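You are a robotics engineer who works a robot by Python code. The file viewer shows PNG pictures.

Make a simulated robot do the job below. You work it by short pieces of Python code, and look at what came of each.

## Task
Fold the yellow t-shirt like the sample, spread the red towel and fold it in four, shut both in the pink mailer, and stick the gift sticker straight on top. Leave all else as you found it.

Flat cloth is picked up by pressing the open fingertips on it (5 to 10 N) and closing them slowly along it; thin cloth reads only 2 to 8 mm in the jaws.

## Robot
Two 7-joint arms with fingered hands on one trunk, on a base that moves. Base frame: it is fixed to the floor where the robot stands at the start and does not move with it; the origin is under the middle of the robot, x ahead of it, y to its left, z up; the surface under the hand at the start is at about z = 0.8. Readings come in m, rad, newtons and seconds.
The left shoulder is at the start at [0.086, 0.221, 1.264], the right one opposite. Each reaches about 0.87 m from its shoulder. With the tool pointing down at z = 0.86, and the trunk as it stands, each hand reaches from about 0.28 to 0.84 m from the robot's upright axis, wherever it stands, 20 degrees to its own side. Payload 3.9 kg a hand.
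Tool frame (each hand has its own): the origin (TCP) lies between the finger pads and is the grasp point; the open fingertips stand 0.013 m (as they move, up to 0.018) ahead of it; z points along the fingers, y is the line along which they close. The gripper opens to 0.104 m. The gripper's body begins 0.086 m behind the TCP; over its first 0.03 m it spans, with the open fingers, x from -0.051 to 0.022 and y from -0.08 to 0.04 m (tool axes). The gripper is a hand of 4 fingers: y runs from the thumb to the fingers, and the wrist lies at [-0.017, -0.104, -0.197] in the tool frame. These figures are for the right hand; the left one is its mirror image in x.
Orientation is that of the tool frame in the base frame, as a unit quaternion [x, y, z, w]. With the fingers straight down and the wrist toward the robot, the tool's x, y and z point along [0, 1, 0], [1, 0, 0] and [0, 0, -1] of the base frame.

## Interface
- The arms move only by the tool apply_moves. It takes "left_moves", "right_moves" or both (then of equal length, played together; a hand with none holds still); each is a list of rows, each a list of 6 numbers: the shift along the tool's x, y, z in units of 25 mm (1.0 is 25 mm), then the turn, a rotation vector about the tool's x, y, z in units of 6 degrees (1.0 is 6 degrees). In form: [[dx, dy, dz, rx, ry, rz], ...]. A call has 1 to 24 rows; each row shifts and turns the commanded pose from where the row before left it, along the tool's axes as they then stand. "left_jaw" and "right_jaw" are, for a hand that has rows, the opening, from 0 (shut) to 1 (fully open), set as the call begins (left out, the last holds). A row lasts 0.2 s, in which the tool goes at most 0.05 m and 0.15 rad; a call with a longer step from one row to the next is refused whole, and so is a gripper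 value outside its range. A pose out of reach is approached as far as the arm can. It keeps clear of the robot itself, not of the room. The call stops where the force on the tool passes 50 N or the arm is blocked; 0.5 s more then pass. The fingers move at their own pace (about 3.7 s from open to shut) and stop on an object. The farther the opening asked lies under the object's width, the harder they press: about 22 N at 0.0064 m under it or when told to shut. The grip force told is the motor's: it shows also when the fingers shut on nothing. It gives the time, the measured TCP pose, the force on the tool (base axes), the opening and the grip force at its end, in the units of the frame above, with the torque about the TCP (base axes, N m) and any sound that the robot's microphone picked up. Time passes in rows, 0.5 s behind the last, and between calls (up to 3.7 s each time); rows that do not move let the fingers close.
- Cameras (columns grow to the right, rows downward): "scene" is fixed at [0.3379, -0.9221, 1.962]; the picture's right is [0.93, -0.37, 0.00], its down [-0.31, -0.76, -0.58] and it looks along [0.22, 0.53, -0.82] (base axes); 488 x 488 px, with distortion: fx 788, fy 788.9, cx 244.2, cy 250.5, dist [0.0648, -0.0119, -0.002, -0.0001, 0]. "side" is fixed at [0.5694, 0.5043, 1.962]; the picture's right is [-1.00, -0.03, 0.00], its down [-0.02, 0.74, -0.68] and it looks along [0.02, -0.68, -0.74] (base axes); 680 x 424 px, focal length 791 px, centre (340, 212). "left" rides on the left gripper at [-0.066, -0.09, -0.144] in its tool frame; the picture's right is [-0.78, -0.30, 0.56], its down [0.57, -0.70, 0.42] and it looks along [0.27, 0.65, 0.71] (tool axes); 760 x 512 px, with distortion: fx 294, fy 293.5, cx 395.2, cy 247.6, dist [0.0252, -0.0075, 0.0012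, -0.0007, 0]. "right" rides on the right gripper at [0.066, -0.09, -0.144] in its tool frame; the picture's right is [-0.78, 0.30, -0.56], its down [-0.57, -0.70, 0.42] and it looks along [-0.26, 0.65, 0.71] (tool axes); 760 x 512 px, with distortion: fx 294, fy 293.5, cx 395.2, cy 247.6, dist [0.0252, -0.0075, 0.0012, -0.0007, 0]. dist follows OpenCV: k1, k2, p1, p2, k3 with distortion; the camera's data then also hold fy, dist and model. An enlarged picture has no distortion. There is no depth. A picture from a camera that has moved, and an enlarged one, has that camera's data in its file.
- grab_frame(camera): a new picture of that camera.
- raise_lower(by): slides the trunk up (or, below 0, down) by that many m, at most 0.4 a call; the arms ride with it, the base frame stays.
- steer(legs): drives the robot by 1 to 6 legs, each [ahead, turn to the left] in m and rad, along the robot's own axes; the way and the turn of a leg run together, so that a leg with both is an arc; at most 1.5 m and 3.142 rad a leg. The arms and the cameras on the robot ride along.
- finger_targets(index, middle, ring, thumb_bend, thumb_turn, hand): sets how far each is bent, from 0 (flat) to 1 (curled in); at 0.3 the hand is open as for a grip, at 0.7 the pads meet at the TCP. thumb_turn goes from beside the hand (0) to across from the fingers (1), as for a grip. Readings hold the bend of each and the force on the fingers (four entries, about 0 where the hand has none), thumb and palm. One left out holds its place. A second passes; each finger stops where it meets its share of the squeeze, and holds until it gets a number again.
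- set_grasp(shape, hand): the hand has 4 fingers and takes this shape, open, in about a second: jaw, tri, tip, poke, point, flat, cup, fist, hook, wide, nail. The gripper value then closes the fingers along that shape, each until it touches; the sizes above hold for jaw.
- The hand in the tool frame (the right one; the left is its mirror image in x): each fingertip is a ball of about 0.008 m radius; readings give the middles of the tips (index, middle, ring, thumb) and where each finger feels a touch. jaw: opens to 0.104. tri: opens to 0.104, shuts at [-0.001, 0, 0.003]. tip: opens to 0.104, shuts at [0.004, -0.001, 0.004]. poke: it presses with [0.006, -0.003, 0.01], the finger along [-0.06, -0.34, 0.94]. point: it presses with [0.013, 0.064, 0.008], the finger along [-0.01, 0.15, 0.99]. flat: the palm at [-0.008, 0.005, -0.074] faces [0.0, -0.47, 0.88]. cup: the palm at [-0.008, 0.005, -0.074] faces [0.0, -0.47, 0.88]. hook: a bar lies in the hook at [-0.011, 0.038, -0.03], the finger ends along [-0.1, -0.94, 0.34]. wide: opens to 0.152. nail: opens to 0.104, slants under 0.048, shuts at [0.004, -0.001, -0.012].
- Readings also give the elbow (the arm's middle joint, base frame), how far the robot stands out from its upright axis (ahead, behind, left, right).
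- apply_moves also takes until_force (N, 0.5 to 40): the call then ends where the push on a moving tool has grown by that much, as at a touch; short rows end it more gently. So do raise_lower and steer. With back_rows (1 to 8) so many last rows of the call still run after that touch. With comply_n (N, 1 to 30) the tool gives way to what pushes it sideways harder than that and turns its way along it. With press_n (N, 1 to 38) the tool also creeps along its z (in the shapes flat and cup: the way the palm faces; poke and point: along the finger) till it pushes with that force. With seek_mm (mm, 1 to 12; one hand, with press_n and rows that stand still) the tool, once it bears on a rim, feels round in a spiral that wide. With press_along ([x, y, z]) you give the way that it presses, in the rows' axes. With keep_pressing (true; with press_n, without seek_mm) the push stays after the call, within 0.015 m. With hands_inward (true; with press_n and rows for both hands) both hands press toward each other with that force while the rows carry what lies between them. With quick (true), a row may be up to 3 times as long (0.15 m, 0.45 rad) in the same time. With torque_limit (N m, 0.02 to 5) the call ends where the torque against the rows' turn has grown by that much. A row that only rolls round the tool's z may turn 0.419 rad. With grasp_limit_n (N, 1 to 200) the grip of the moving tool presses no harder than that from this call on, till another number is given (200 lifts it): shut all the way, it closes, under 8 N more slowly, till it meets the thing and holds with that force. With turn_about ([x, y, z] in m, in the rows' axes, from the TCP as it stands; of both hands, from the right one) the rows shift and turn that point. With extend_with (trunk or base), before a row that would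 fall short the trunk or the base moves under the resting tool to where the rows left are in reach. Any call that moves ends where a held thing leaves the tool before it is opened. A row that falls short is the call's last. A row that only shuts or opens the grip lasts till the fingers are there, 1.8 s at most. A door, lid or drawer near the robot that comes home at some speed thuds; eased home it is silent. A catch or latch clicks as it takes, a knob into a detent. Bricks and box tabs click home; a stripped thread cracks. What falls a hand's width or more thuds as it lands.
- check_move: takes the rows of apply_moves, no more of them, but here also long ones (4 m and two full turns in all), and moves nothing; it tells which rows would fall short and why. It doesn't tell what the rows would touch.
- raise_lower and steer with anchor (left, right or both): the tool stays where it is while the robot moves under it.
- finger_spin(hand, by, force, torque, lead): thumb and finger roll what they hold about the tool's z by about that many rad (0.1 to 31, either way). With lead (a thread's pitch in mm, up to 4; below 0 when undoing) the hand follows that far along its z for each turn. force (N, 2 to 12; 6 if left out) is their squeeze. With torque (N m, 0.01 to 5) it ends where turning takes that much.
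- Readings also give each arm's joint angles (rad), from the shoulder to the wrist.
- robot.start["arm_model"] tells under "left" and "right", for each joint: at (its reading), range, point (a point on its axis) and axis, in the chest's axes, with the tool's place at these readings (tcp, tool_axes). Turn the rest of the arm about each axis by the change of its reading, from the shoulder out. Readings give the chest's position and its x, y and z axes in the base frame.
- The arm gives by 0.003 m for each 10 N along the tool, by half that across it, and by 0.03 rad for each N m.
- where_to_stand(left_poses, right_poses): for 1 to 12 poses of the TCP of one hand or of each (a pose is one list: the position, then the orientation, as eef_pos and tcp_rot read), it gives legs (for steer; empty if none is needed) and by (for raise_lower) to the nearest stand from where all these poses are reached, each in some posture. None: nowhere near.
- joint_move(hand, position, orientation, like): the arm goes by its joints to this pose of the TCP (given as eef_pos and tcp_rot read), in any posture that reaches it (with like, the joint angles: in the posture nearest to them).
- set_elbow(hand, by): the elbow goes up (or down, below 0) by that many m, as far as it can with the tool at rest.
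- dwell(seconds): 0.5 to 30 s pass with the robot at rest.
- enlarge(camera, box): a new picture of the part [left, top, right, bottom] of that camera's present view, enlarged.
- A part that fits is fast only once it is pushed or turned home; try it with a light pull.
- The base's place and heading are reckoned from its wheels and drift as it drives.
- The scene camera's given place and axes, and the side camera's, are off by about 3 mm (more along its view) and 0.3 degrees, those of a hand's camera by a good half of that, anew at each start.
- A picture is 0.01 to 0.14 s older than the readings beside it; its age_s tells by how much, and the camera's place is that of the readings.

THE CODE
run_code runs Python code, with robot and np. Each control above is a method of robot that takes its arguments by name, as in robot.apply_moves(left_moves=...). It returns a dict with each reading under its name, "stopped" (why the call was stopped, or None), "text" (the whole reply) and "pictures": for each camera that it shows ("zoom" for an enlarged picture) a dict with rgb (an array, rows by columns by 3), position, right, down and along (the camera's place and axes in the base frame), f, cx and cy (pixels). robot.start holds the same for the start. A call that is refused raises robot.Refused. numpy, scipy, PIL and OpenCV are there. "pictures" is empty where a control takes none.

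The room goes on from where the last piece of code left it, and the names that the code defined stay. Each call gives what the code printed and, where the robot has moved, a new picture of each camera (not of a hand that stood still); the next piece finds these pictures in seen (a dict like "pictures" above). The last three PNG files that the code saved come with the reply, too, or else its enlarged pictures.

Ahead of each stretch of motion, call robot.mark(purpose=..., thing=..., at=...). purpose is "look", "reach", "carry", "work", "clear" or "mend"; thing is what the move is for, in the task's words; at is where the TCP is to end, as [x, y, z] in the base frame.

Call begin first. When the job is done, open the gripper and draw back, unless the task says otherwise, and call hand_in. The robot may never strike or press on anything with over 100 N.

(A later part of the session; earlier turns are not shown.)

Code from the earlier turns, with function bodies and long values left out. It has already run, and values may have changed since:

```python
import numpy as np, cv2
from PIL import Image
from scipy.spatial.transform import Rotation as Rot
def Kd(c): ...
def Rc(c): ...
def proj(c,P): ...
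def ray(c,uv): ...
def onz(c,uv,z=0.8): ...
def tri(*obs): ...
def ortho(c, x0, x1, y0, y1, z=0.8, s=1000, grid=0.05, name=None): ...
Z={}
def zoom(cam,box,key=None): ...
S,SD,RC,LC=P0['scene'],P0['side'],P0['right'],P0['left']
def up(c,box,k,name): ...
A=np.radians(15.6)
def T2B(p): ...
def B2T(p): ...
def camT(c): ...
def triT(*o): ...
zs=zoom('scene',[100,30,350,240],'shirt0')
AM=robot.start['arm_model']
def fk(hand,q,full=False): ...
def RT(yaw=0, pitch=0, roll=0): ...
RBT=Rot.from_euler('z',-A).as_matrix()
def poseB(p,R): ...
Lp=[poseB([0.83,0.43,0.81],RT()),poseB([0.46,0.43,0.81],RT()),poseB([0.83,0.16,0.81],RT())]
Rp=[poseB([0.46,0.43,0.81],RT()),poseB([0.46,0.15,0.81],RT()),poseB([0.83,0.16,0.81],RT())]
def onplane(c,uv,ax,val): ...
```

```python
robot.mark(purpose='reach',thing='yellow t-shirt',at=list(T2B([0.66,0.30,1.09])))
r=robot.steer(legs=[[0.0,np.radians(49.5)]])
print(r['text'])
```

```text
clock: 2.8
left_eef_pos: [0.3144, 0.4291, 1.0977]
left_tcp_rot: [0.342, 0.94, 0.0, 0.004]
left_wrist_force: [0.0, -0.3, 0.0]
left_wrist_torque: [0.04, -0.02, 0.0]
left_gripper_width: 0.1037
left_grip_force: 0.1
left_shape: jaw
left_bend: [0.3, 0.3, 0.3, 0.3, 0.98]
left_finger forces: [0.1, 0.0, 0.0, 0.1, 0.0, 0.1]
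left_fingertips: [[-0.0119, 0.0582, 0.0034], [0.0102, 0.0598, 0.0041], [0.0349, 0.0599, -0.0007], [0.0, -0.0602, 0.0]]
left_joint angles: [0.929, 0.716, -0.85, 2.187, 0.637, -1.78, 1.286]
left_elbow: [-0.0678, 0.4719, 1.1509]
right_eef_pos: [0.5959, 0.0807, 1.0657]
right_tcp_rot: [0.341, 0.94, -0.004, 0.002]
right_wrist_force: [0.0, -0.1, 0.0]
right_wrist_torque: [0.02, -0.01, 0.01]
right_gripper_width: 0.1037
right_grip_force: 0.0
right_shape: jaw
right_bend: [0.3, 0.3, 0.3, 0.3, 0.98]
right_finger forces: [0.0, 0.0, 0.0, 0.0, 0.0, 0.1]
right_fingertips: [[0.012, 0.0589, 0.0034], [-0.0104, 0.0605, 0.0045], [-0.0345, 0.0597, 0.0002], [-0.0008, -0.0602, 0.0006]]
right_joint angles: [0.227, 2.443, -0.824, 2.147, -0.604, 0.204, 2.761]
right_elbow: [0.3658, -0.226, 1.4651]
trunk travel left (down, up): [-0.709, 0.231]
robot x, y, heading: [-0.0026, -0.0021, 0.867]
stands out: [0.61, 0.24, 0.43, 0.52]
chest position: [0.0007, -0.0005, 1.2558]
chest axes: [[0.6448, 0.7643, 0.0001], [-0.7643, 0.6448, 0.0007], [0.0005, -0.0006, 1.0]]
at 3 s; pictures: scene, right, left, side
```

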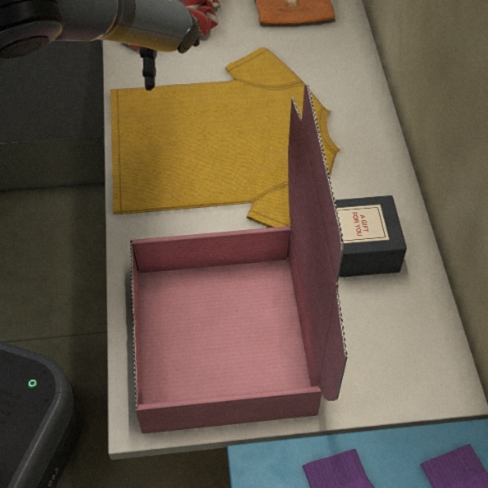

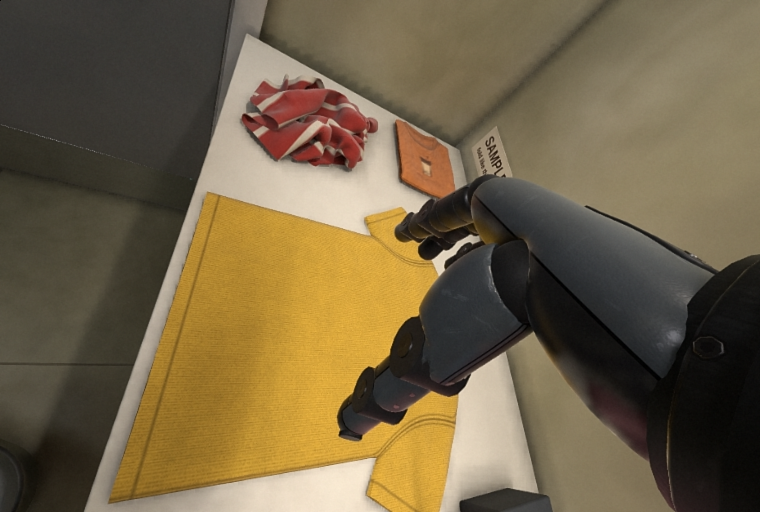

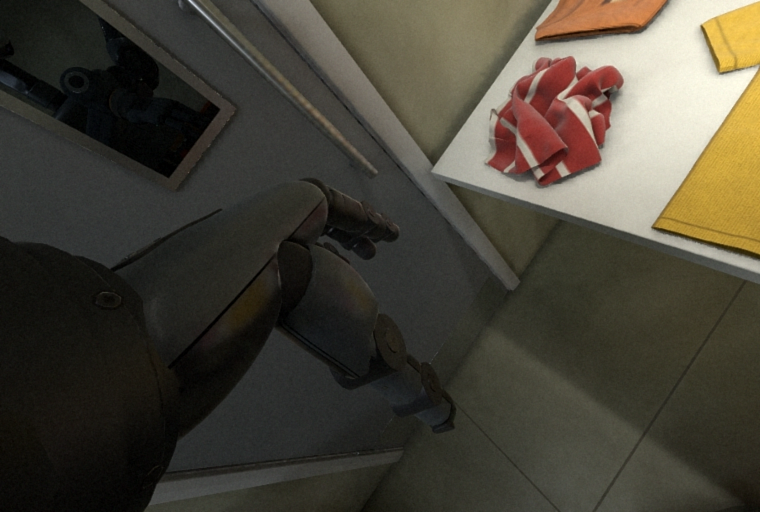

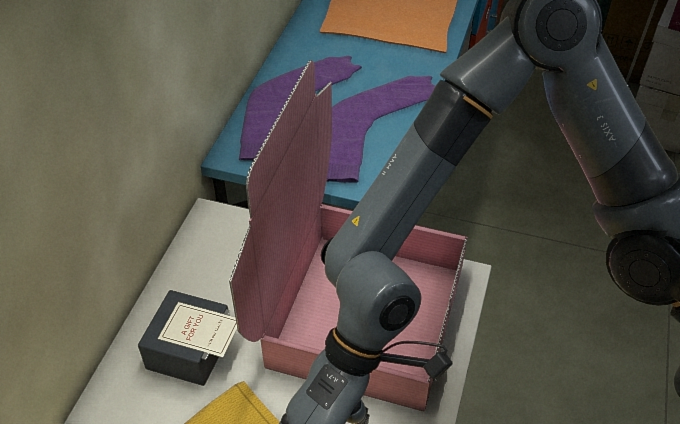

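```python
P1=dict(seen)
zoom('right',[370,105,530,213],'s1')
zoom('left',[520,0,680,70],'s2')
ortho(camT(Z['s1']),0.7,1.02,0.55,0.9,z=0.815,s=2400,name='o1.png')
Image.fromarray(Z['s1']['rgb']).save('z1.png');Image.fromarray(Z['s2']['rgb']).save('z2.png')
```

```text
at 3 s; pictures: o1.png, z1.png, z2.png
```

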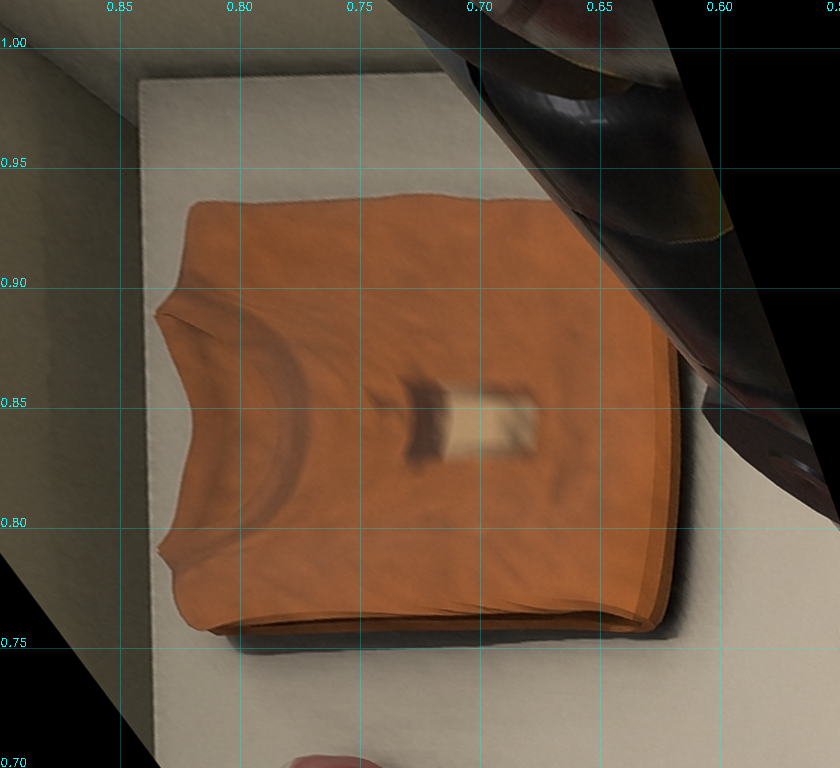

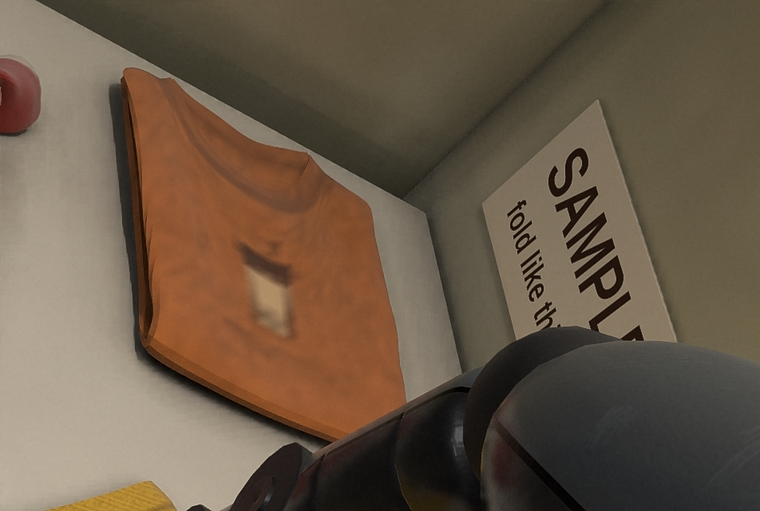

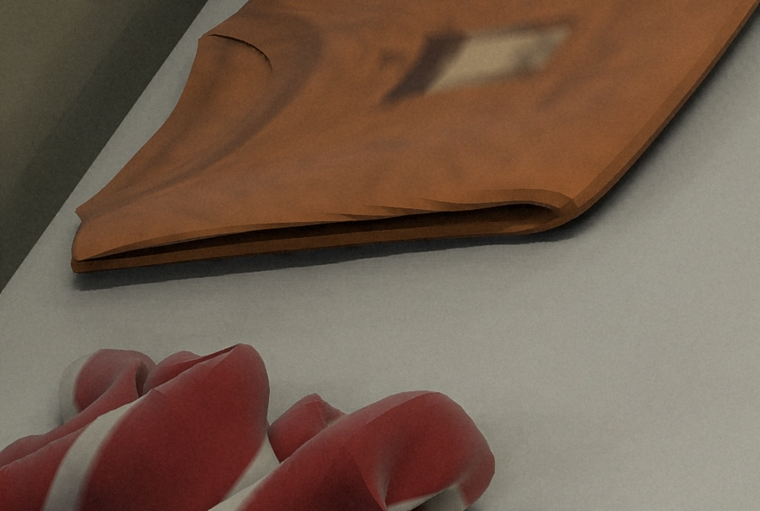

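```python
zoom('right',[230,65,390,180],'t1')
zoom('left',[470,45,650,195],'t2')
ortho(camT(P1['right']),0.38,1.0,-0.05,0.9,z=0.802,s=1200,name='o1.png')
Image.fromarray(Z['t1']['rgb']).save('z1.png');Image.fromarray(Z['t2']['rgb']).save('z2.png')
```

```text
at 3 s; pictures: o1.png, z1.png, z2.png
```

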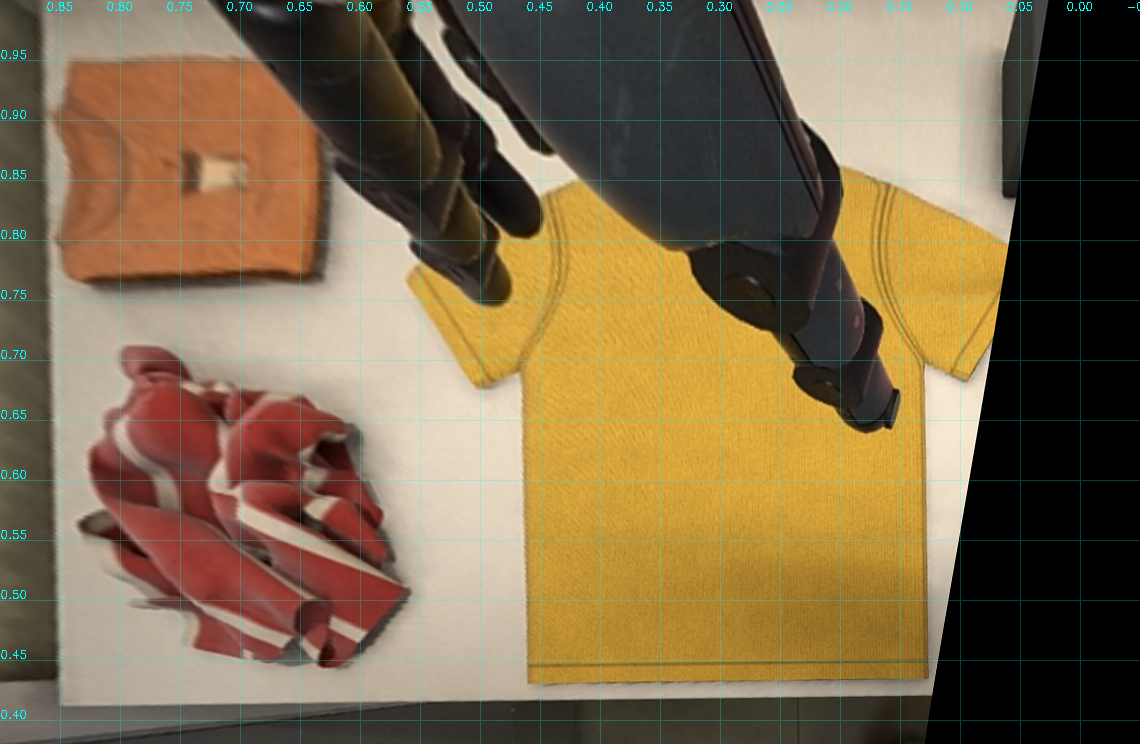

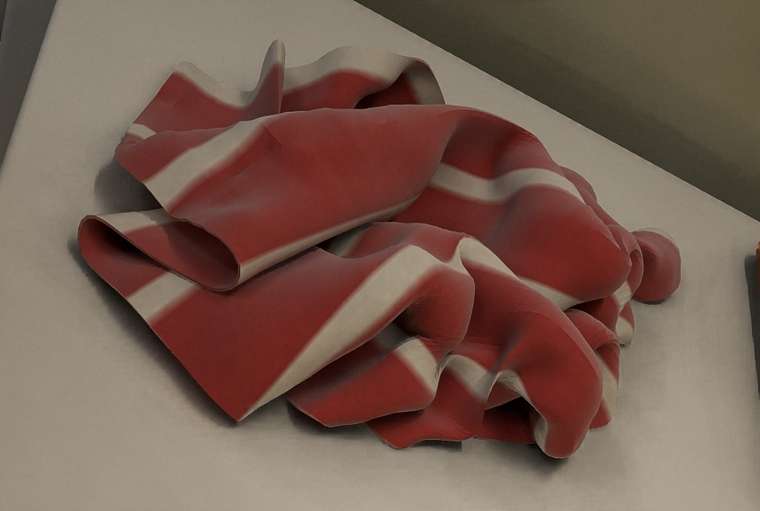

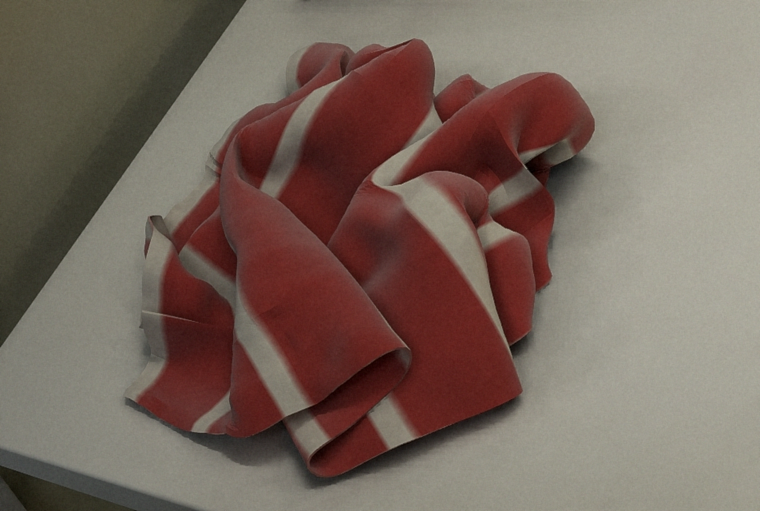

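```python
def orthoP(c,o,e1,e2,a0,a1,b0,b1,s=1000,grid=0.05,name=None):
    # plane o + a*e1 + b*e2 ; a up in picture, b to the left (table frame)
    c=camT(c); e1=np.array(e1,float);e2=np.array(e2,float);o=np.array(o,float)
    M=np.array([e1,e2,np.cross(e1,e2)])
    d=dict(c); d['position']=M@(c['position']-o)
    for k in ('right','down','along'): d[k]=M@c[k]
    return ortho(d,a0,a1,b0,b1,z=0,s=s,grid=grid,name=name)
orthoP(RC,[0.744,0,0],[0,0,1],[0,1,0],0.78,1.28,-0.45,0.15,s=1400,name='o1.png')
orthoP(LC,[0.744,0,0],[0,0,1],[0,1,0],0.78,1.28,-0.45,0.15,s=1400,name='o2.png')
c=robot.check_move(right_moves=[[0,-4,0,0,0,0]])
print({k:v for k,v in c.items() if k!='pictures'})
```

```text
{'stopped': None, 'text': 'right hand would fall short: row 1 (row 1: joint 2, 7 at its end (1 is at the shoulder); short by 0.013 m and 0.0 rad; another posture of the arm reaches the last pose; with extend_with the robot looks for a place from which the rows are in reach)\nright fingertips at the last pose, as now bent (base frame): [[0.56, 0.057, 1.063], [0.578, 0.043, 1.062], [0.597, 0.028, 1.066], [0.493, -0.042, 1.066]]', 'right hand would fall short': 'row 1 (row 1: joint 2, 7 at its end (1 is at the shoulder); short by 0.013 m and 0.0 rad; another posture of the arm reaches the last pose; with extend_with the robot looks for a place from which the rows are in reach)', 'right fingertips at the last pose, as now bent (base frame)': [[0.56, 0.057, 1.063], [0.578, 0.043, 1.062], [0.597, 0.028, 1.066], [0.493, -0.042, 1.066]]}
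at 3 s; pictures: scene, side, o1.png, o2.png
```

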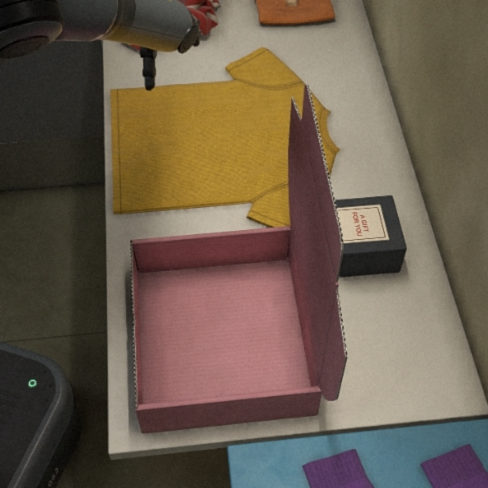

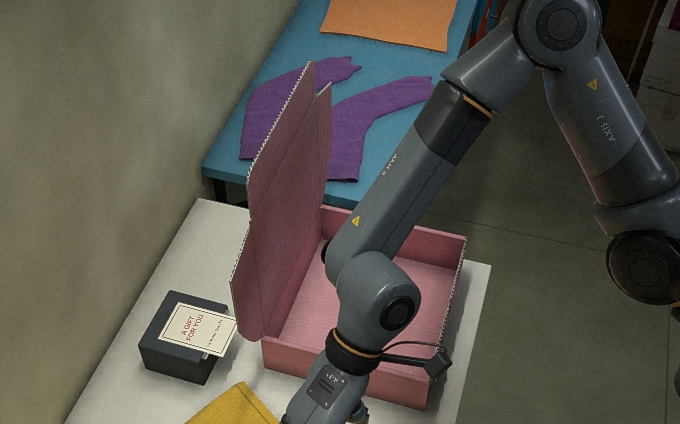

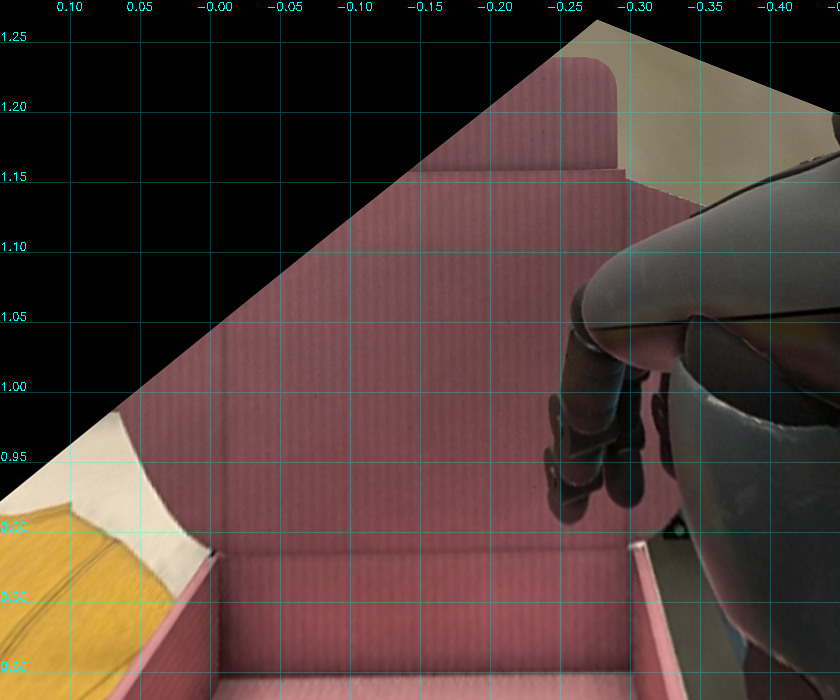

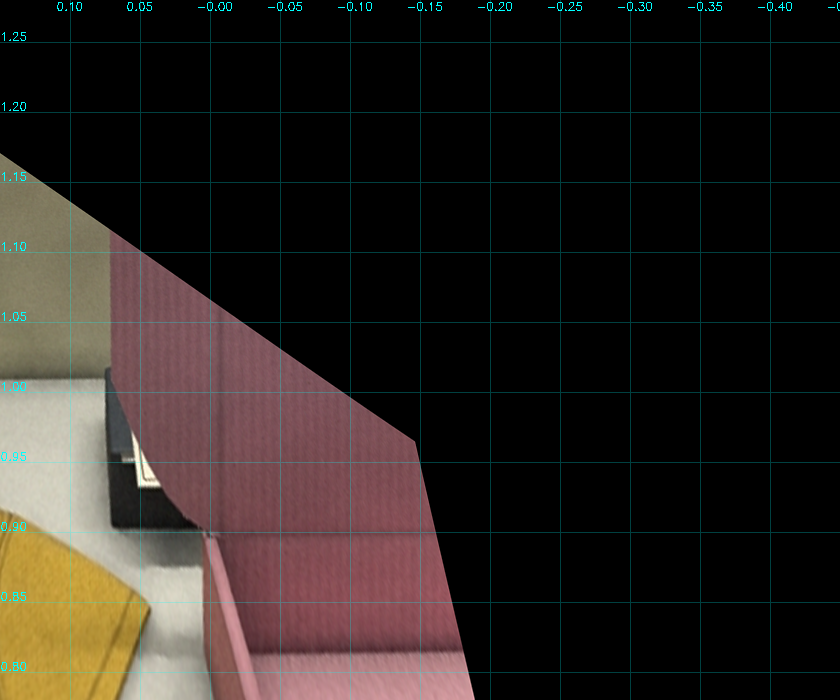

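```python
LIM=np.array(AM['left']['range'])
def ik(hand,p,R,q0,it=100,pull=None):
    q=np.array(q0,float)
    for i in range(it):
        t,Rt,pts,ax=fk(hand,q,True)
        e=np.r_[p-t,Rot.from_matrix(R@Rt.T).as_rotvec()*0.3]
        J=np.r_[np.cross(ax,t-pts).T,ax.T*0.3]
        Jp=J.T@np.linalg.inv(J@J.T+1e-4*np.eye(6))
        dq=Jp@e
        if pull is not None and i<it-15:
            mid=LIM.mean(1);hw=(LIM[:,1]-LIM[:,0])/2; x=(q-mid)/hw
            dq+=(np.eye(7)-Jp@J)@(-pull*x**3)
        n=np.abs(dq).max()
        if n>0.3: dq*=0.3/n
        q=np.clip(q+dq,LIM[:,0]+0.02,LIM[:,1]-0.02)
        if np.linalg.norm(e)<2e-4 and (pull is None or i>=it-15): break
    t,Rt,pts,ax=fk(hand,q,True)
    return q,np.linalg.norm(np.r_[p-t,Rot.from_matrix(R@Rt.T).as_rotvec()*0.3]),pts
def margin(q): return np.minimum(q-LIM[:,0],LIM[:,1]-q)
def chestT(u,v,h,z=1.256): return np.array([u,v,z]),Rot.from_euler('z',h,degrees=True).as_matrix()
def ikT(hand,p,R,st,q0,**k):
    c,Rc_=chestT(*st); q,e,pts=ik(hand,Rc_.T@(np.array(p)-c),Rc_.T@R,q0,**k)
    return q,e,pts@Rc_.T+c
def sols(hand,p,R,st,n=25,seed=0):
    rg=np.random.default_rng(seed); out=[]
    for i in range(n):
        q,e,pts=ikT(hand,p,R,st,rg.uniform(LIM[:,0],LIM[:,1]),pull=0.3,it=80)
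        if e<1e-3 and not any(np.abs(q-o[0]).max()<0.3 for o in out): out.append((q,pts))
    return out
st=(0.14,0.23,0)
import time;t0=time.time()
for hand,p,R in [('right',[0.47,0.14,0.81],RT(20)),('right',[0.47,0.44,0.81],RT(30)),('right',[0.83,0.22,0.81],RT(15)),('left',[0.725,0.088,0.81],RT(-40)),('left',[0.74,0.52,0.81],RT(10))]:
    print(hand,p)
    for q,pts in sols(hand,p,R,st): print('  ',q.round(2),'m',margin(q).min().round(2),'elbow',pts[3].round(2))
print(time.time()-t0)
```

```text
right [0.47, 0.14, 0.81]
   [-0.19  0.83 -1.01  2.28 -0.27 -1.02  0.94] m 0.24 elbow [ 0.17 -0.19  1.04]
right [0.47, 0.44, 0.81]
   [ 1.63 -0.08 -1.89  1.51 -2.39  0.99 -1.28] m 0.32 elbow [0.49 0.14 1.24]
   [ 0.25 -0.02 -1.36  1.6  -0.3  -1.27  0.98] m 0.39 elbow [0.29 0.04 0.98]
right [0.83, 0.22, 0.81]
   [ 1.28  0.38 -1.71  0.74 -1.81  0.49 -2.5 ] m 0.5 elbow [ 0.51 -0.01  1.19]
   [ 0.85  0.29 -1.07  1.03  0.45 -0.81  0.8 ] m 0.69 elbow [ 0.45 -0.02  1.08]
   [ 0.66 -0.23 -0.09  0.88 -0.18 -0.88  0.18] m 0.17 elbow [0.4  0.1  1.05]
left [0.725, 0.088, 0.81]
   [ 1.35  0.21 -1.77  0.88 -1.78  0.44 -2.65] m 0.35 elbow [0.51 0.42 1.19]
   [ 0.92  0.2  -1.33  1.19  0.55 -0.76  0.72] m 0.6 elbow [0.46 0.45 1.09]
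   [ 0.52 -0.28 -0.51  1.06  0.03 -0.95  0.03] m 0.13 elbow [0.36 0.35 1.03]
left [0.74, 0.52, 0.81]
   [ 1.01  1.15 -1.49  1.46 -2.35  0.64 -1.93] m 0.51 elbow [0.41 0.67 1.22]
   [ 0.37  0.92 -0.83  1.64  0.33 -0.91  1.12] m 0.87 elbow [0.33 0.66 1.09]
   [ 0.22  0.66 -0.51  1.61  0.22 -1.01  0.82] m 0.9 elbow [0.3  0.61 1.03]
1.97444748878479
at 3 s; pictures: none, as the robot has not moved
```

```python
QA=np.array([0.4,0.6,-1.0,1.6,0.2,-1.0,0.9])
print(RT(0,0,30)[:,2])
def ev(hand,p,R,st,q0=QA):
    q,e,pts=ikT(hand,p,R,st,q0,pull=0.3,it=80)
    c=np.array(st[:2])
    seg=np.r_[np.linspace(pts[3],pts[4],5),np.linspace(pts[4],pts[5],8)]
    d=np.linalg.norm(seg[:,:2]-c,axis=1).min()
    return 'e%.3f m%.2f j%d axis%.2f elb%s q%s'%(e,margin(q).min(),margin(q).argmin()+1,d,pts[3].round(2),q.round(1))
for st in [(0.13,0.28,0,1.2),(0.15,0.28,0,1.2),(0.13,0.28,0,1.14)]:
    print(st)
    for hand,p,R in [('right',[0.72,0.09,0.815],RT(-8,0,-10)),('right',[0.72,0.31,0.825],RT(10,0,-40)),
                     ('left',[0.47,0.14,0.815],RT(20)),('left',[0.47,0.26,0.825],RT(-15,0,-45)),
                     ('left',[0.735,0.51,0.815],RT(25)),('left',[0.735,0.25,0.825],RT(-15,0,40)),
                     ('right',[0.84,0.22,0.815],RT(10)),('left',[0.84,0.36,0.815],RT(-35)),('right',[0.45,0.22,0.83],RT(10,30))]:
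        print('  ',hand,p,ev(hand,p,R,st))
```

```text
[ 0.     0.5   -0.866]
(0.13, 0.28, 0, 1.2)
   right [0.72, 0.09, 0.815] e0.000 m0.64 j6 axis0.43 elb[ 0.35 -0.1   1.  ] q[ 0.5  0.7 -0.8  1.8  0.2 -1.4  1. ]
   right [0.72, 0.31, 0.825] e0.000 m0.40 j6 axis0.33 elb[0.41 0.11 1.  ] q[ 0.8  0.  -1.1  1.1 -0.2 -1.6  0.8]
   left [0.47, 0.14, 0.815] e0.000 m0.14 j2 axis0.10 elb[0.19 0.4  0.93] q[-0.1 -0.3 -1.2  1.6 -0.8 -1.7  1.4]
   left [0.47, 0.26, 0.825] e0.000 m0.22 j4 axis0.31 elb[0.2  0.71 0.99] q[-0.1  0.9 -1.   2.3  0.2 -0.5  1.2]
   left [0.735, 0.51, 0.815] e0.000 m0.65 j6 axis0.43 elb[0.33 0.66 0.99] q[ 0.4  0.7 -0.7  1.7  0.1 -1.4  1.2]
   left [0.735, 0.25, 0.825] e0.000 m0.44 j2 axis0.34 elb[0.42 0.46 1.  ] q[ 0.8  0.  -1.1  1.2 -0.2 -1.5  0.8]
   right [0.84, 0.22, 0.815] e0.000 m0.83 j2 axis0.43 elb[ 0.45 -0.    1.04] q[ 0.9  0.4 -1.   1.2  0.5 -0.9  0.8]
   left [0.84, 0.36, 0.815] e0.000 m0.90 j2 axis0.44 elb[0.45 0.58 1.05] q[ 0.9  0.5 -0.9  1.2  0.9 -0.8  0.1]
   right [0.45, 0.22, 0.83] e0.000 m0.28 j4 axis0.18 elb[ 0.12 -0.13  1.  ] q[-0.3  0.8 -1.1  2.2 -1.2 -1.   1.6]
(0.15, 0.28, 0, 1.2)
   right [0.72, 0.09, 0.815] e0.000 m0.61 j6 axis0.42 elb[ 0.35 -0.1   0.99] q[ 0.4  0.7 -0.8  1.8  0.1 -1.4  1. ]
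   right [0.72, 0.31, 0.825] e0.000 m0.37 j6 axis0.31 elb[0.41 0.11 0.98] q[ 0.7 -0.  -1.1  1.2 -0.3 -1.6  0.8]
   left [0.47, 0.14, 0.815] e0.000 m0.14 j2 axis0.08 elb[0.19 0.4  0.93] q[-0.2 -0.3 -1.2  1.6 -0.9 -1.7  1.4]
   left [0.47, 0.26, 0.825] e0.000 m0.19 j4 axis0.30 elb[0.21 0.71 1.  ] q[-0.1  0.9 -1.   2.3  0.1 -0.5  1.3]
   left [0.735, 0.51, 0.815] e0.000 m0.63 j6 axis0.42 elb[0.34 0.66 0.98] q[ 0.3  0.7 -0.6  1.8  0.1 -1.4  1.2]
   left [0.735, 0.25, 0.825] e0.000 m0.43 j2 axis0.33 elb[0.42 0.46 0.99] q[ 0.7  0.  -1.1  1.2 -0.3 -1.6  0.7]
   right [0.84, 0.22, 0.815] e0.000 m0.87 j2 axis0.43 elb[ 0.46 -0.02  1.04] q[ 0.8  0.5 -1.   1.3  0.5 -1.   0.8]
   left [0.84, 0.36, 0.815] e0.000 m0.96 j2 axis0.45 elb[0.46 0.6  1.05] q[ 0.8  0.6 -0.9  1.3  0.9 -0.8  0.2]
   right [0.45, 0.22, 0.83] e0.000 m0.27 j4 axis0.16 elb[ 0.13 -0.14  1.  ] q[-0.4  0.9 -1.2  2.2 -1.3 -1.   1.6]
(0.13, 0.28, 0, 1.14)
   right [0.72, 0.09, 0.815] e0.000 m0.57 j6 axis0.46 elb[ 0.38 -0.13  1.  ] q[ 0.6  0.9 -0.9  1.9  0.4 -1.4  1.2]
   right [0.72, 0.31, 0.825] e0.000 m0.27 j6 axis0.36 elb[0.44 0.1  0.96] q[ 0.9  0.1 -1.1  1.3 -0.1 -1.7  0.8]
   left [0.47, 0.14, 0.815] e0.000 m0.06 j2 axis0.09 elb[0.19 0.38 0.88] q[-0.1 -0.3 -1.2  1.7 -0.9 -1.8  1.2]
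   left [0.47, 0.26, 0.825] e0.000 m0.05 j4 axis0.31 elb[0.21 0.72 0.95] q[-0.   0.9 -0.9  2.5  0.2 -0.7  1.3]
   left [0.735, 0.51, 0.815] e0.000 m0.57 j6 axis0.47 elb[0.36 0.69 0.98] q[ 0.5  0.9 -0.8  1.9  0.3 -1.4  1.3]
   left [0.735, 0.25, 0.825] e0.000 m0.35 j6 axis0.37 elb[0.44 0.47 0.97] q[ 0.9  0.1 -1.2  1.3 -0.  -1.7  0.7]
   right [0.84, 0.22, 0.815] e0.000 m0.93 j2 axis0.45 elb[ 0.46 -0.03  1.01] q[ 1.   0.5 -1.   1.3  0.6 -1.1  0.8]
   left [0.84, 0.36, 0.815] e0.000 m1.00 j2 axis0.46 elb[0.46 0.6  1.02] q[ 0.9  0.6 -0.9  1.3  1.  -0.9  0.2]
   right [0.45, 0.22, 0.83] e0.000 m0.09 j4 axis0.18 elb[ 0.11 -0.13  0.94] q[-0.4  0.8 -1.1  2.4 -1.1 -1.   1.4]
at 3 s; pictures: none, as the robot has not moved
```

```python
from scipy.interpolate import PchipInterpolator, CubicSpline
from scipy.spatial.transform import Slerp
LAST={'r':r}
def upd(r):
    LAST['r']=r; return r
def pose(h,r=None):
    r=r or LAST['r']
    return B2T(np.array(r[h+'_eef_pos'])), RBT.T@Rot.from_quat(r[h+'_tcp_rot']).as_matrix()
def stand(r=None):
    r=r or LAST['r']; x,y,hh=r['robot x, y, heading']; p=B2T([x,y,0])
    return (p[0],p[1],np.degrees(hh+A),r['chest position'][2])
def rel(p,R=None,st=None):
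    st=st or stand(); Rz=Rot.from_euler('z',st[2],degrees=True).as_matrix()
    return Rz@np.array(p)+[st[0],st[1],0], Rz@R
def rows_from(p0,R0,P,Rs):
    rows=[]
    for p,R in zip(P,Rs):
        d=R0.T@(np.array(p)-p0)/0.025; w=np.degrees(Rot.from_matrix(R0.T@R).as_rotvec())/6
        rows.append([float(x) for x in np.r_[d,w]]); p0,R0=np.array(p),R
    return rows
def curve(h,wps,ts=None,start=None):
    p0,R0=start or pose(h)
    P=[p0]+[np.array(w[0],float) for w in wps]; Rs=[R0]
    for w in wps: Rs.append(w[1] if len(w)>1 and w[1] is not None else Rs[-1])
    if ts is None:
        d=[max(np.linalg.norm(P[i+1]-P[i]),0.33*Rot.from_matrix(Rs[i].T@Rs[i+1]).magnitude(),1e-4) for i in range(len(P)-1)]
        ts=np.r_[0,np.cumsum(d)]/sum(d)
    else: ts=np.r_[0,ts]
    fp=PchipInterpolator(ts,np.array(P)); fr=Slerp(ts,Rot.from_matrix(np.array(Rs)))
    return p0,R0,fp,fr
def plan(paths,step=0.035,rstep=0.12,n=None,ts=None,ease=0.5,nmin=2,starts={}):
    cs={h:curve(h,w,ts[h] if isinstance(ts,dict) else ts,starts.get(h)) for h,w in paths.items()}
    for N in ([n] if n else range(nmin,120)):
        x=np.arange(1,N+1)/N; s=np.clip((1-ease)*x+ease*(0.5-0.5*np.cos(np.pi*x)),0,1)
        out={h:rows_from(c[0],c[1],c[2](s),c[3](s).as_matrix()) for h,c in cs.items()}
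        a=np.array([rw for v in out.values() for rw in v])
        if np.linalg.norm(a[:,:3],axis=1).max()*0.025<=step and np.radians(np.linalg.norm(a[:,3:],axis=1).max()*6)<=rstep: break
    return out
def ypr(R):
    y=R[:,1]; yaw=np.degrees(np.arctan2(y[1],y[0])); return round(yaw,1),R[:,2].round(3)
def show(r=None,hs=('left','right')):
    r=r or LAST['r']
    if r['stopped']: print('STOPPED:',r['stopped'])
    for h in hs:
        p,R=pose(h,r)
        print(h,p.round(4),ypr(R),'F',B2T(np.array(r[h+'_wrist_force'])).round(1),'w',r[h+'_gripper_width'],'g',r[h+'_grip_force'],'ff',r[h+'_finger forces'],'elb',B2T(np.array(r[h+'_elbow'])).round(2),'q',np.round(r[h+'_joint angles'],2))
    known=set(robot.start.keys())
    for k in r:
        if k not in known: print('  ',k,':',r[k])
    print('t',r['clock'],'stand',np.round(stand(r),3))
def chk(rows):
    c=robot.check_move(**{h+'_moves':v for h,v in rows.items()})
    t=[l for l in c['text'].split('\n') if 'fingertips at' not in l]
    return ' | '.join(t)
def run(rows,jaw={},quiet=False,**kw):
    N=len(next(iter(rows.values())))
    k=int(np.ceil(N/24)); m=int(np.ceil(N/k))
    for i in range(0,N,m):
        a={h+'_moves':v[i:i+m] for h,v in rows.items()}
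        if i==0: a.update({h+'_jaw':j for h,j in jaw.items()})
        r=upd(robot.apply_moves(**a,**kw))
        if r['stopped']: break
    if not quiet: show(r)
    return r
def go(paths,jaw={},step=0.035,rstep=0.12,n=None,ts=None,ease=0.5,check=True,quiet=False,**kw):
    rows=plan(paths,step,rstep,n,ts,ease)
    if check and len(next(iter(rows.values())))<=24:
        t=chk(rows)
        if 'would fall short' in t: print('NOT RUN:',t); return None
    return run(rows,jaw,quiet,**kw)
def mark(purpose,thing,p): robot.mark(purpose=purpose,thing=thing,at=[float(x) for x in T2B(p)])
def jmove(h,p,R,like=None):
    pb=poseB(p,R); kw=dict(hand=h,position=[float(x) for x in pb[:3]],orientation=[float(x) for x in pb[3:]])
    if like is not None: kw['like']=[float(x) for x in like]
    return upd(robot.joint_move(**kw))
print(stand())
st=(0.13,0.285,0,1.21)
for hand,p,R in [('left',[0.725,0.085,0.815],RT(-30,0,-8)),('left',[0.725,0.31,0.825],RT(5,0,-35)),
                 ('right',[0.47,0.145,0.815],RT(25)),('right',[0.47,0.26,0.825],RT(-10,0,-40)),
                 ('right',[0.735,0.51,0.815],RT(30)),('right',[0.735,0.25,0.825],RT(-5,0,35)),('right',[0.46,0.22,0.815],RT(45)),('right',[0.85,0.22,0.83],RT(30))]:
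    print('  ',hand,p,ev(hand,p,R,st))
```

```text
(np.float64(-0.0019394910503818534), np.float64(-0.002721832923874773), np.float64(65.27544083784237), 1.2558)
   left [0.725, 0.085, 0.815] e0.000 m0.48 j2 axis0.37 elb[0.46 0.46 1.06] q[ 1.   0.1 -1.3  1.1  0.6 -0.8  0.9]
   left [0.725, 0.31, 0.825] e0.000 m0.79 j4 axis0.38 elb[0.32 0.62 0.97] q[ 0.3  0.5 -0.7  1.7  0.3 -0.8  1.2]
   right [0.47, 0.145, 0.815] e0.000 m0.04 j4 axis0.32 elb[ 0.21 -0.2   1.09] q[-0.   1.2 -1.   2.5 -0.1 -0.9  1.1]
   right [0.47, 0.26, 0.825] e0.000 m0.20 j2 axis0.10 elb[0.15 0.15 0.94] q[-0.2 -0.2 -1.   1.6 -1.2 -1.8  0.7]
   right [0.735, 0.51, 0.815] e0.000 m0.32 j2 axis0.35 elb[0.45 0.16 1.08] q[ 1.1 -0.1 -1.3  0.9  0.6 -0.8  0.9]
   right [0.735, 0.25, 0.825] e0.000 m0.81 j4 axis0.39 elb[ 0.32 -0.05  0.97] q[ 0.3  0.5 -0.7  1.7  0.4 -0.8  1.2]
   right [0.46, 0.22, 0.815] e0.000 m0.07 j4 axis0.31 elb[ 0.24 -0.17  1.04] q[ 0.1  1.  -1.1  2.4  0.1 -0.9  0.7]
   right [0.85, 0.22, 0.83] e0.000 m0.86 j2 axis0.44 elb[ 0.46 -0.    1.07] q[ 0.9  0.5 -0.9  1.1  0.8 -0.8  0.3]
at 3 s; pictures: none, as the robot has not moved
```

```python
mark('reach','yellow t-shirt',[0.47,0.145,0.93])
p,R=rel([0.345,-0.14,0.94],RT(25))
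q,e,pts=ikT('right',p,R,stand(),QA,pull=0.3); print(q,e,pts[3])
r=jmove('right',p,R,like=q); show(r)
r=upd(robot.set_grasp(shape='tip',hand='right')); print(r['right_fingertips'],r['right_bend'])
r=upd(robot.set_grasp(shape='tip',hand='left')); print(r['left_fingertips'],r['left_bend'])
pl,Rl=rel([0.55,-0.08,0.99],RT(-25))
r=go({'left':[(pl,Rl)],'right':[pose('right')]},jaw={'left':0.42,'right':0.42})
print(r['left_fingertips'],r['right_fingertips'],r['stands out'])
```

```text
[-0.1113  1.3956 -0.7438  2.4933  0.1771 -1.0148  1.0012] 0.13393578115798996 [ 0.4867 -0.1478  1.1844]
left [0.187  0.4986 1.0979] (np.float64(65.6), array([ 0.008, -0.001, -1.   ])) F [-0.2  0.2 -0.3] w 0.1037 g 0.0 ff [0.0, 0.0, 0.0, 0.0, 0.0, 0.0] elb [-0.19  0.44  1.15] q [ 0.93  0.72 -0.85  2.19  0.64 -1.78  1.29]
right [0.2691 0.2518 0.9394] (np.float64(90.4), array([-0.002, -0.002, -1.   ])) F [ 0.  -0.1  0.1] w 0.1037 g 0.0 ff [0.0, 0.0, 0.1, 0.0, 0.0, 0.0] elb [0.47 0.02 1.4 ] q [-1.04  2.46  0.78  2.48 -2.53  0.65 -1.49]
t 7.6 stand [-0.002 -0.003 65.275  1.256]
[[0.0123, 0.0583, 0.0027], [-0.0107, -0.003, -0.0438], [-0.0296, -0.006, -0.0478], [-0.0008, -0.0602, 0.0006]] [0.32, 0.92, 0.92, 0.3, 0.98]
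[[-0.0119, 0.0588, 0.0025], [0.011, -0.0027, -0.0439], [0.0296, -0.0061, -0.0507], [0.0, -0.0602, 0.0]] [0.32, 0.92, 0.93, 0.3, 0.98]
left [0.3002 0.4625 0.9899] (np.float64(40.1), array([-0.001, -0.004, -1.   ])) F [ 0.2 -0.   0.1] w 0.0431 g 0.1 ff [0.0, 0.0, 0.0, 0.0, 0.1, 0.0] elb [-0.13  0.42  1.13] q [ 0.96  0.51 -1.11  1.87  0.55 -1.34  1.01]
right [0.2692 0.2518 0.9395] (np.float64(90.2), array([-0.003, -0.005, -1.   ])) F [0.1 0.3 0. ] w 0.0428 g 0.1 ff [0.0, 0.1, 0.0, 0.0, 0.0, 0.0] elb [0.47 0.02 1.4 ] q [-1.04  2.46  0.78  2.48 -2.53  0.64 -1.49]
   left joints allow a turn about the tool's z of : [2.443, -1.047]
   right joints allow a turn about the tool's z of : [0.349, -0.524]
t 11.3 stand [-0.002 -0.003 65.275  1.256]
[[-0.0086, 0.0285, 0.004], [0.0115, -0.0023, -0.0462], [0.0296, -0.0073, -0.0545], [0.0005, -0.031, 0.0029]] [[0.0084, 0.0284, 0.0043], [-0.0112, -0.0022, -0.0461], [-0.0298, -0.0067, -0.055], [-0.0003, -0.0315, 0.0034]] [0.6, 0.24, 0.36, 0.49]
at 11 s; pictures: scene, right, left, side
```

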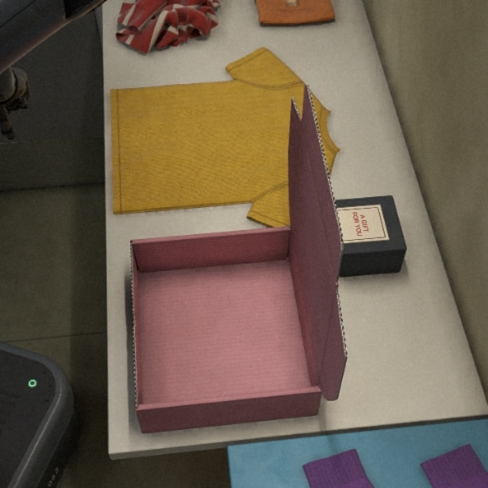

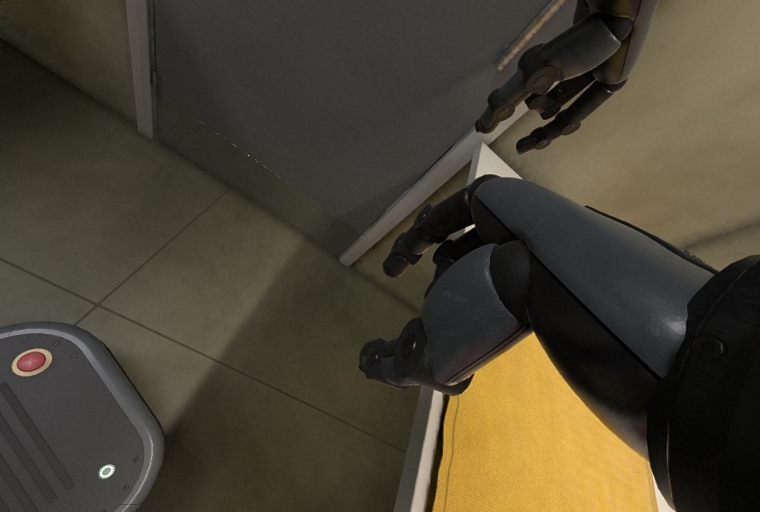

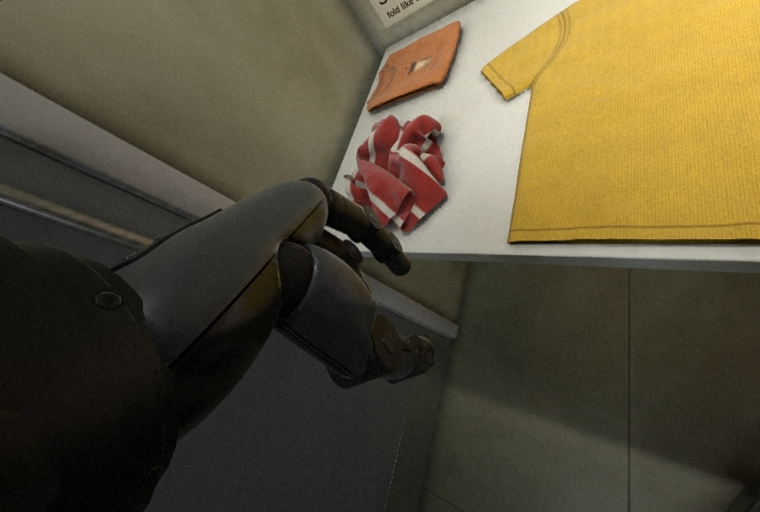

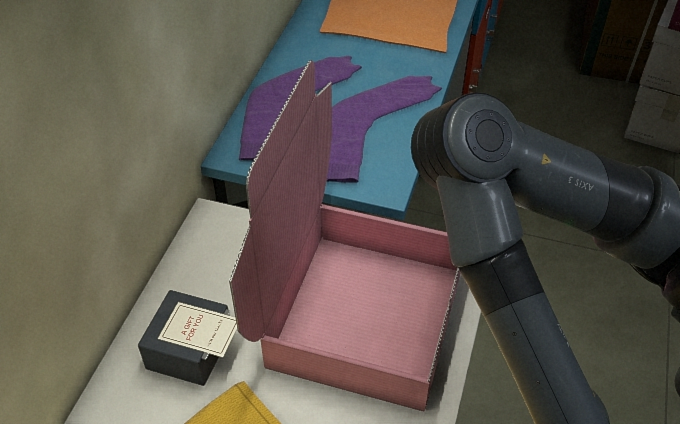

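```python
for q4 in (0.05,0.3,0.6,0.9,2.2,2.35,2.49):
    ds=[]
    for q5 in (-1,0,0.6,1.5):
        q=QA.copy();q[3]=q4;q[4]=q5;t,R_,pts,ax=fk('right',q,True); ds.append(round(np.linalg.norm(pts[5]-pts[1]),3))
    print(q4,ds)
def evpath(hand,wps,st,q0=QA):
    q=q0
    for p,R in wps:
        q,e,pts=ikT(hand,p,R,st,q,pull=0.3,it=60)
        seg=np.r_[np.linspace(pts[3],pts[4],5),np.linspace(pts[4],pts[5],8)]
        d=np.linalg.norm(seg[:,:2]-np.array(st[:2]),axis=1).min()
        print('  ',hand,np.round(p,3),'e%.3f m%.2f j%d axis%.2f elb%s q%s'%(e,margin(q).min(),margin(q).argmin()+1,d,pts[3].round(2),q.round(1)))
    return q
for st in [(0.10,0.285,0,1.256),(0.085,0.285,0,1.23)]:
    print(st)
    evpath('left',[([0.725,0.085,0.815],RT(-30,0,-8))],st)
    evpath('right',[([0.735,0.51,0.815],RT(30))],st)
    evpath('right',[([0.47,0.145,0.87],RT(20)),([0.47,0.145,0.815],RT(20)),([0.47,0.2,0.875],RT(5,0,-20)),([0.47,0.26,0.825],RT(-5,0,-35))],st)
    evpath('right',[([0.85,0.22,0.83],RT(30))],st)
```

```text
0.05 [np.float64(0.633), np.float64(0.634), np.float64(0.635), np.float64(0.636)]
0.3 [np.float64(0.628), np.float64(0.635), np.float64(0.64), np.float64(0.643)]
0.6 [np.float64(0.609), np.float64(0.623), np.float64(0.632), np.float64(0.639)]
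0.9 [np.float64(0.576), np.float64(0.597), np.float64(0.61), np.float64(0.621)]
2.2 [np.float64(0.303), np.float64(0.347), np.float64(0.375), np.float64(0.394)]
2.35 [np.float64(0.261), np.float64(0.308), np.float64(0.336), np.float64(0.355)]
2.49 [np.float64(0.222), np.float64(0.27), np.float64(0.298), np.float64(0.318)]
(0.1, 0.285, 0, 1.256)
   left [0.725 0.085 0.815] e0.000 m0.30 j2 axis0.34 elb[0.41 0.41 1.11] q[ 1.1 -0.1 -1.3  0.7  0.7 -0.6  0.7]
   right [0.735 0.51  0.815] e0.014 m0.11 j2 axis0.32 elb[0.41 0.22 1.16] q[ 1.4 -0.3 -2.2  0.5  1.5 -0.4  1. ]
   right [0.47  0.145 0.87 ] e0.000 m0.07 j4 axis0.34 elb[ 0.18 -0.19  1.11] q[-0.   1.1 -0.9  2.4  0.  -1.   1. ]
   right [0.47  0.145 0.815] e0.000 m0.24 j4 axis0.34 elb[ 0.17 -0.18  1.09] q[-0.1  1.  -1.   2.3 -0.1 -0.9  1. ]
   right [0.47  0.2   0.875] e0.000 m0.37 j4 axis0.19 elb[0.11 0.03 0.97] q[-0.3  0.2 -0.9  2.1 -0.7 -1.5  0.6]
   right [0.47  0.26  0.825] e0.000 m0.31 j2 axis0.13 elb[0.14 0.11 0.97] q[-0.1 -0.1 -1.   1.6 -1.  -1.7  0.8]
   right [0.85 0.22 0.83] e0.000 m0.62 j4 axis0.41 elb[0.44 0.06 1.13] q[ 1.   0.2 -1.   0.7  1.  -0.7  0. ]
(0.085, 0.285, 0, 1.23)
   left [0.725 0.085 0.815] e0.000 m0.31 j2 axis0.35 elb[0.41 0.41 1.1 ] q[ 1.1 -0.1 -1.3  0.7  0.8 -0.7  0.7]
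   right [0.735 0.51  0.815] e0.017 m0.16 j2 axis0.33 elb[0.41 0.22 1.15] q[ 1.4 -0.2 -2.1  0.5  1.5 -0.5  0.9]
   right [0.47  0.145 0.87 ] e0.000 m0.03 j4 axis0.35 elb[ 0.18 -0.19  1.09] q[ 0.   1.2 -0.9  2.5  0.1 -1.1  1. ]
   right [0.47  0.145 0.815] e0.000 m0.18 j4 axis0.35 elb[ 0.17 -0.18  1.07] q[-0.   1.1 -0.9  2.3  0.  -1.   1. ]
   right [0.47  0.2   0.875] e0.000 m0.35 j4 axis0.19 elb[0.11 0.04 0.94] q[-0.2  0.1 -0.9  2.2 -0.7 -1.6  0.5]
   right [0.47  0.26  0.825] e0.000 m0.28 j2 axis0.14 elb[0.14 0.12 0.95] q[-0.1 -0.1 -1.   1.6 -1.  -1.7  0.7]
   right [0.85 0.22 0.83] e0.000 m0.54 j4 axis0.41 elb[0.44 0.08 1.12] q[ 1.1  0.2 -0.9  0.6  1.1 -0.7 -0.1]
at 11 s; pictures: none, as the robot has not moved
```

```python
def jpath(h,q1,n=8):
    q0=np.array(LAST['r'][h+'_joint angles']); c,Rz=chestT(*stand())
    for s in np.linspace(0,1,n+1):
        t,R_,pts,ax=fk(h,q0+(q1-q0)*s,True)
        print(round(s,2),'tcp',(Rz@t+c).round(2),'dir',(Rz@R_[:,2]).round(2),'wr',(Rz@pts[5]+c).round(2),'elb',(Rz@pts[3]+c).round(2))
p,R=rel([0.43,-0.22,0.95],RT(20))
q,e,pts=ikT('right',p,R,stand(),QA,pull=0.3); print(p,q,e,pts[3])
jpath('right',q)
```

```text
[0.3777 0.2958 0.95  ] [ 0.0592  1.5746 -0.6349  2.4933  0.5288 -0.7865  0.9915] 0.0037816809559185448 [ 0.505  -0.1251  1.2412]
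0.0 tcp [0.27 0.25 0.94] dir [-0. -0. -1.] wr [0.29 0.14 1.14] elb [0.47 0.02 1.4 ]
0.12 tcp [0.24 0.22 0.96] dir [-0.49 -0.04 -0.87] wr [0.3  0.13 1.15] elb [ 0.47 -0.02  1.41]
0.25 tcp [0.21 0.24 1.  ] dir [-0.8   0.27 -0.54] wr [0.3  0.13 1.17] elb [ 0.48 -0.05  1.4 ]
0.38 tcp [0.22 0.29 1.06] dir [-0.69  0.71 -0.15] wr [0.31 0.14 1.19] elb [ 0.48 -0.08  1.39]
0.5 tcp [0.27 0.34 1.11] dir [-0.22  0.97  0.06] wr [0.33 0.15 1.2 ] elb [ 0.49 -0.11  1.37]
0.62 tcp [0.34 0.36 1.12] dir [ 0.33  0.94 -0.06] wr [0.35 0.16 1.21] elb [ 0.49 -0.13  1.34]
0.75 tcp [0.4  0.36 1.08] dir [ 0.59  0.68 -0.44] wr [0.37 0.17 1.2 ] elb [ 0.5  -0.14  1.31]
0.88 tcp [0.42 0.33 1.02] dir [ 0.44  0.32 -0.84] wr [0.39 0.18 1.18] elb [ 0.5  -0.14  1.27]
1.0 tcp [0.38 0.3  0.95] dir [ 0. -0. -1.] wr [0.39 0.19 1.15] elb [ 0.51 -0.13  1.24]
at 11 s; pictures: none, as the robot has not moved
```

```python
P2=dict(seen)
print(triT((P1['left'],(375,172)),(P2['right'],(498,68))))
print(onplane(P1['left'],[(185,0),(375,172)],1,0.82))
zoom('left',[335,95,485,245],'t3')
zoom('left',[350,0,490,120],'s3')
```

```text
(array([0.3152, 0.8568, 0.9268]), [0.0048, 0.0048])
[[0.2956 0.82   1.2502]
 [0.3113 0.82   0.9521]]
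at 11 s; pictures: 032_zoom.png, 033_zoom.png
```

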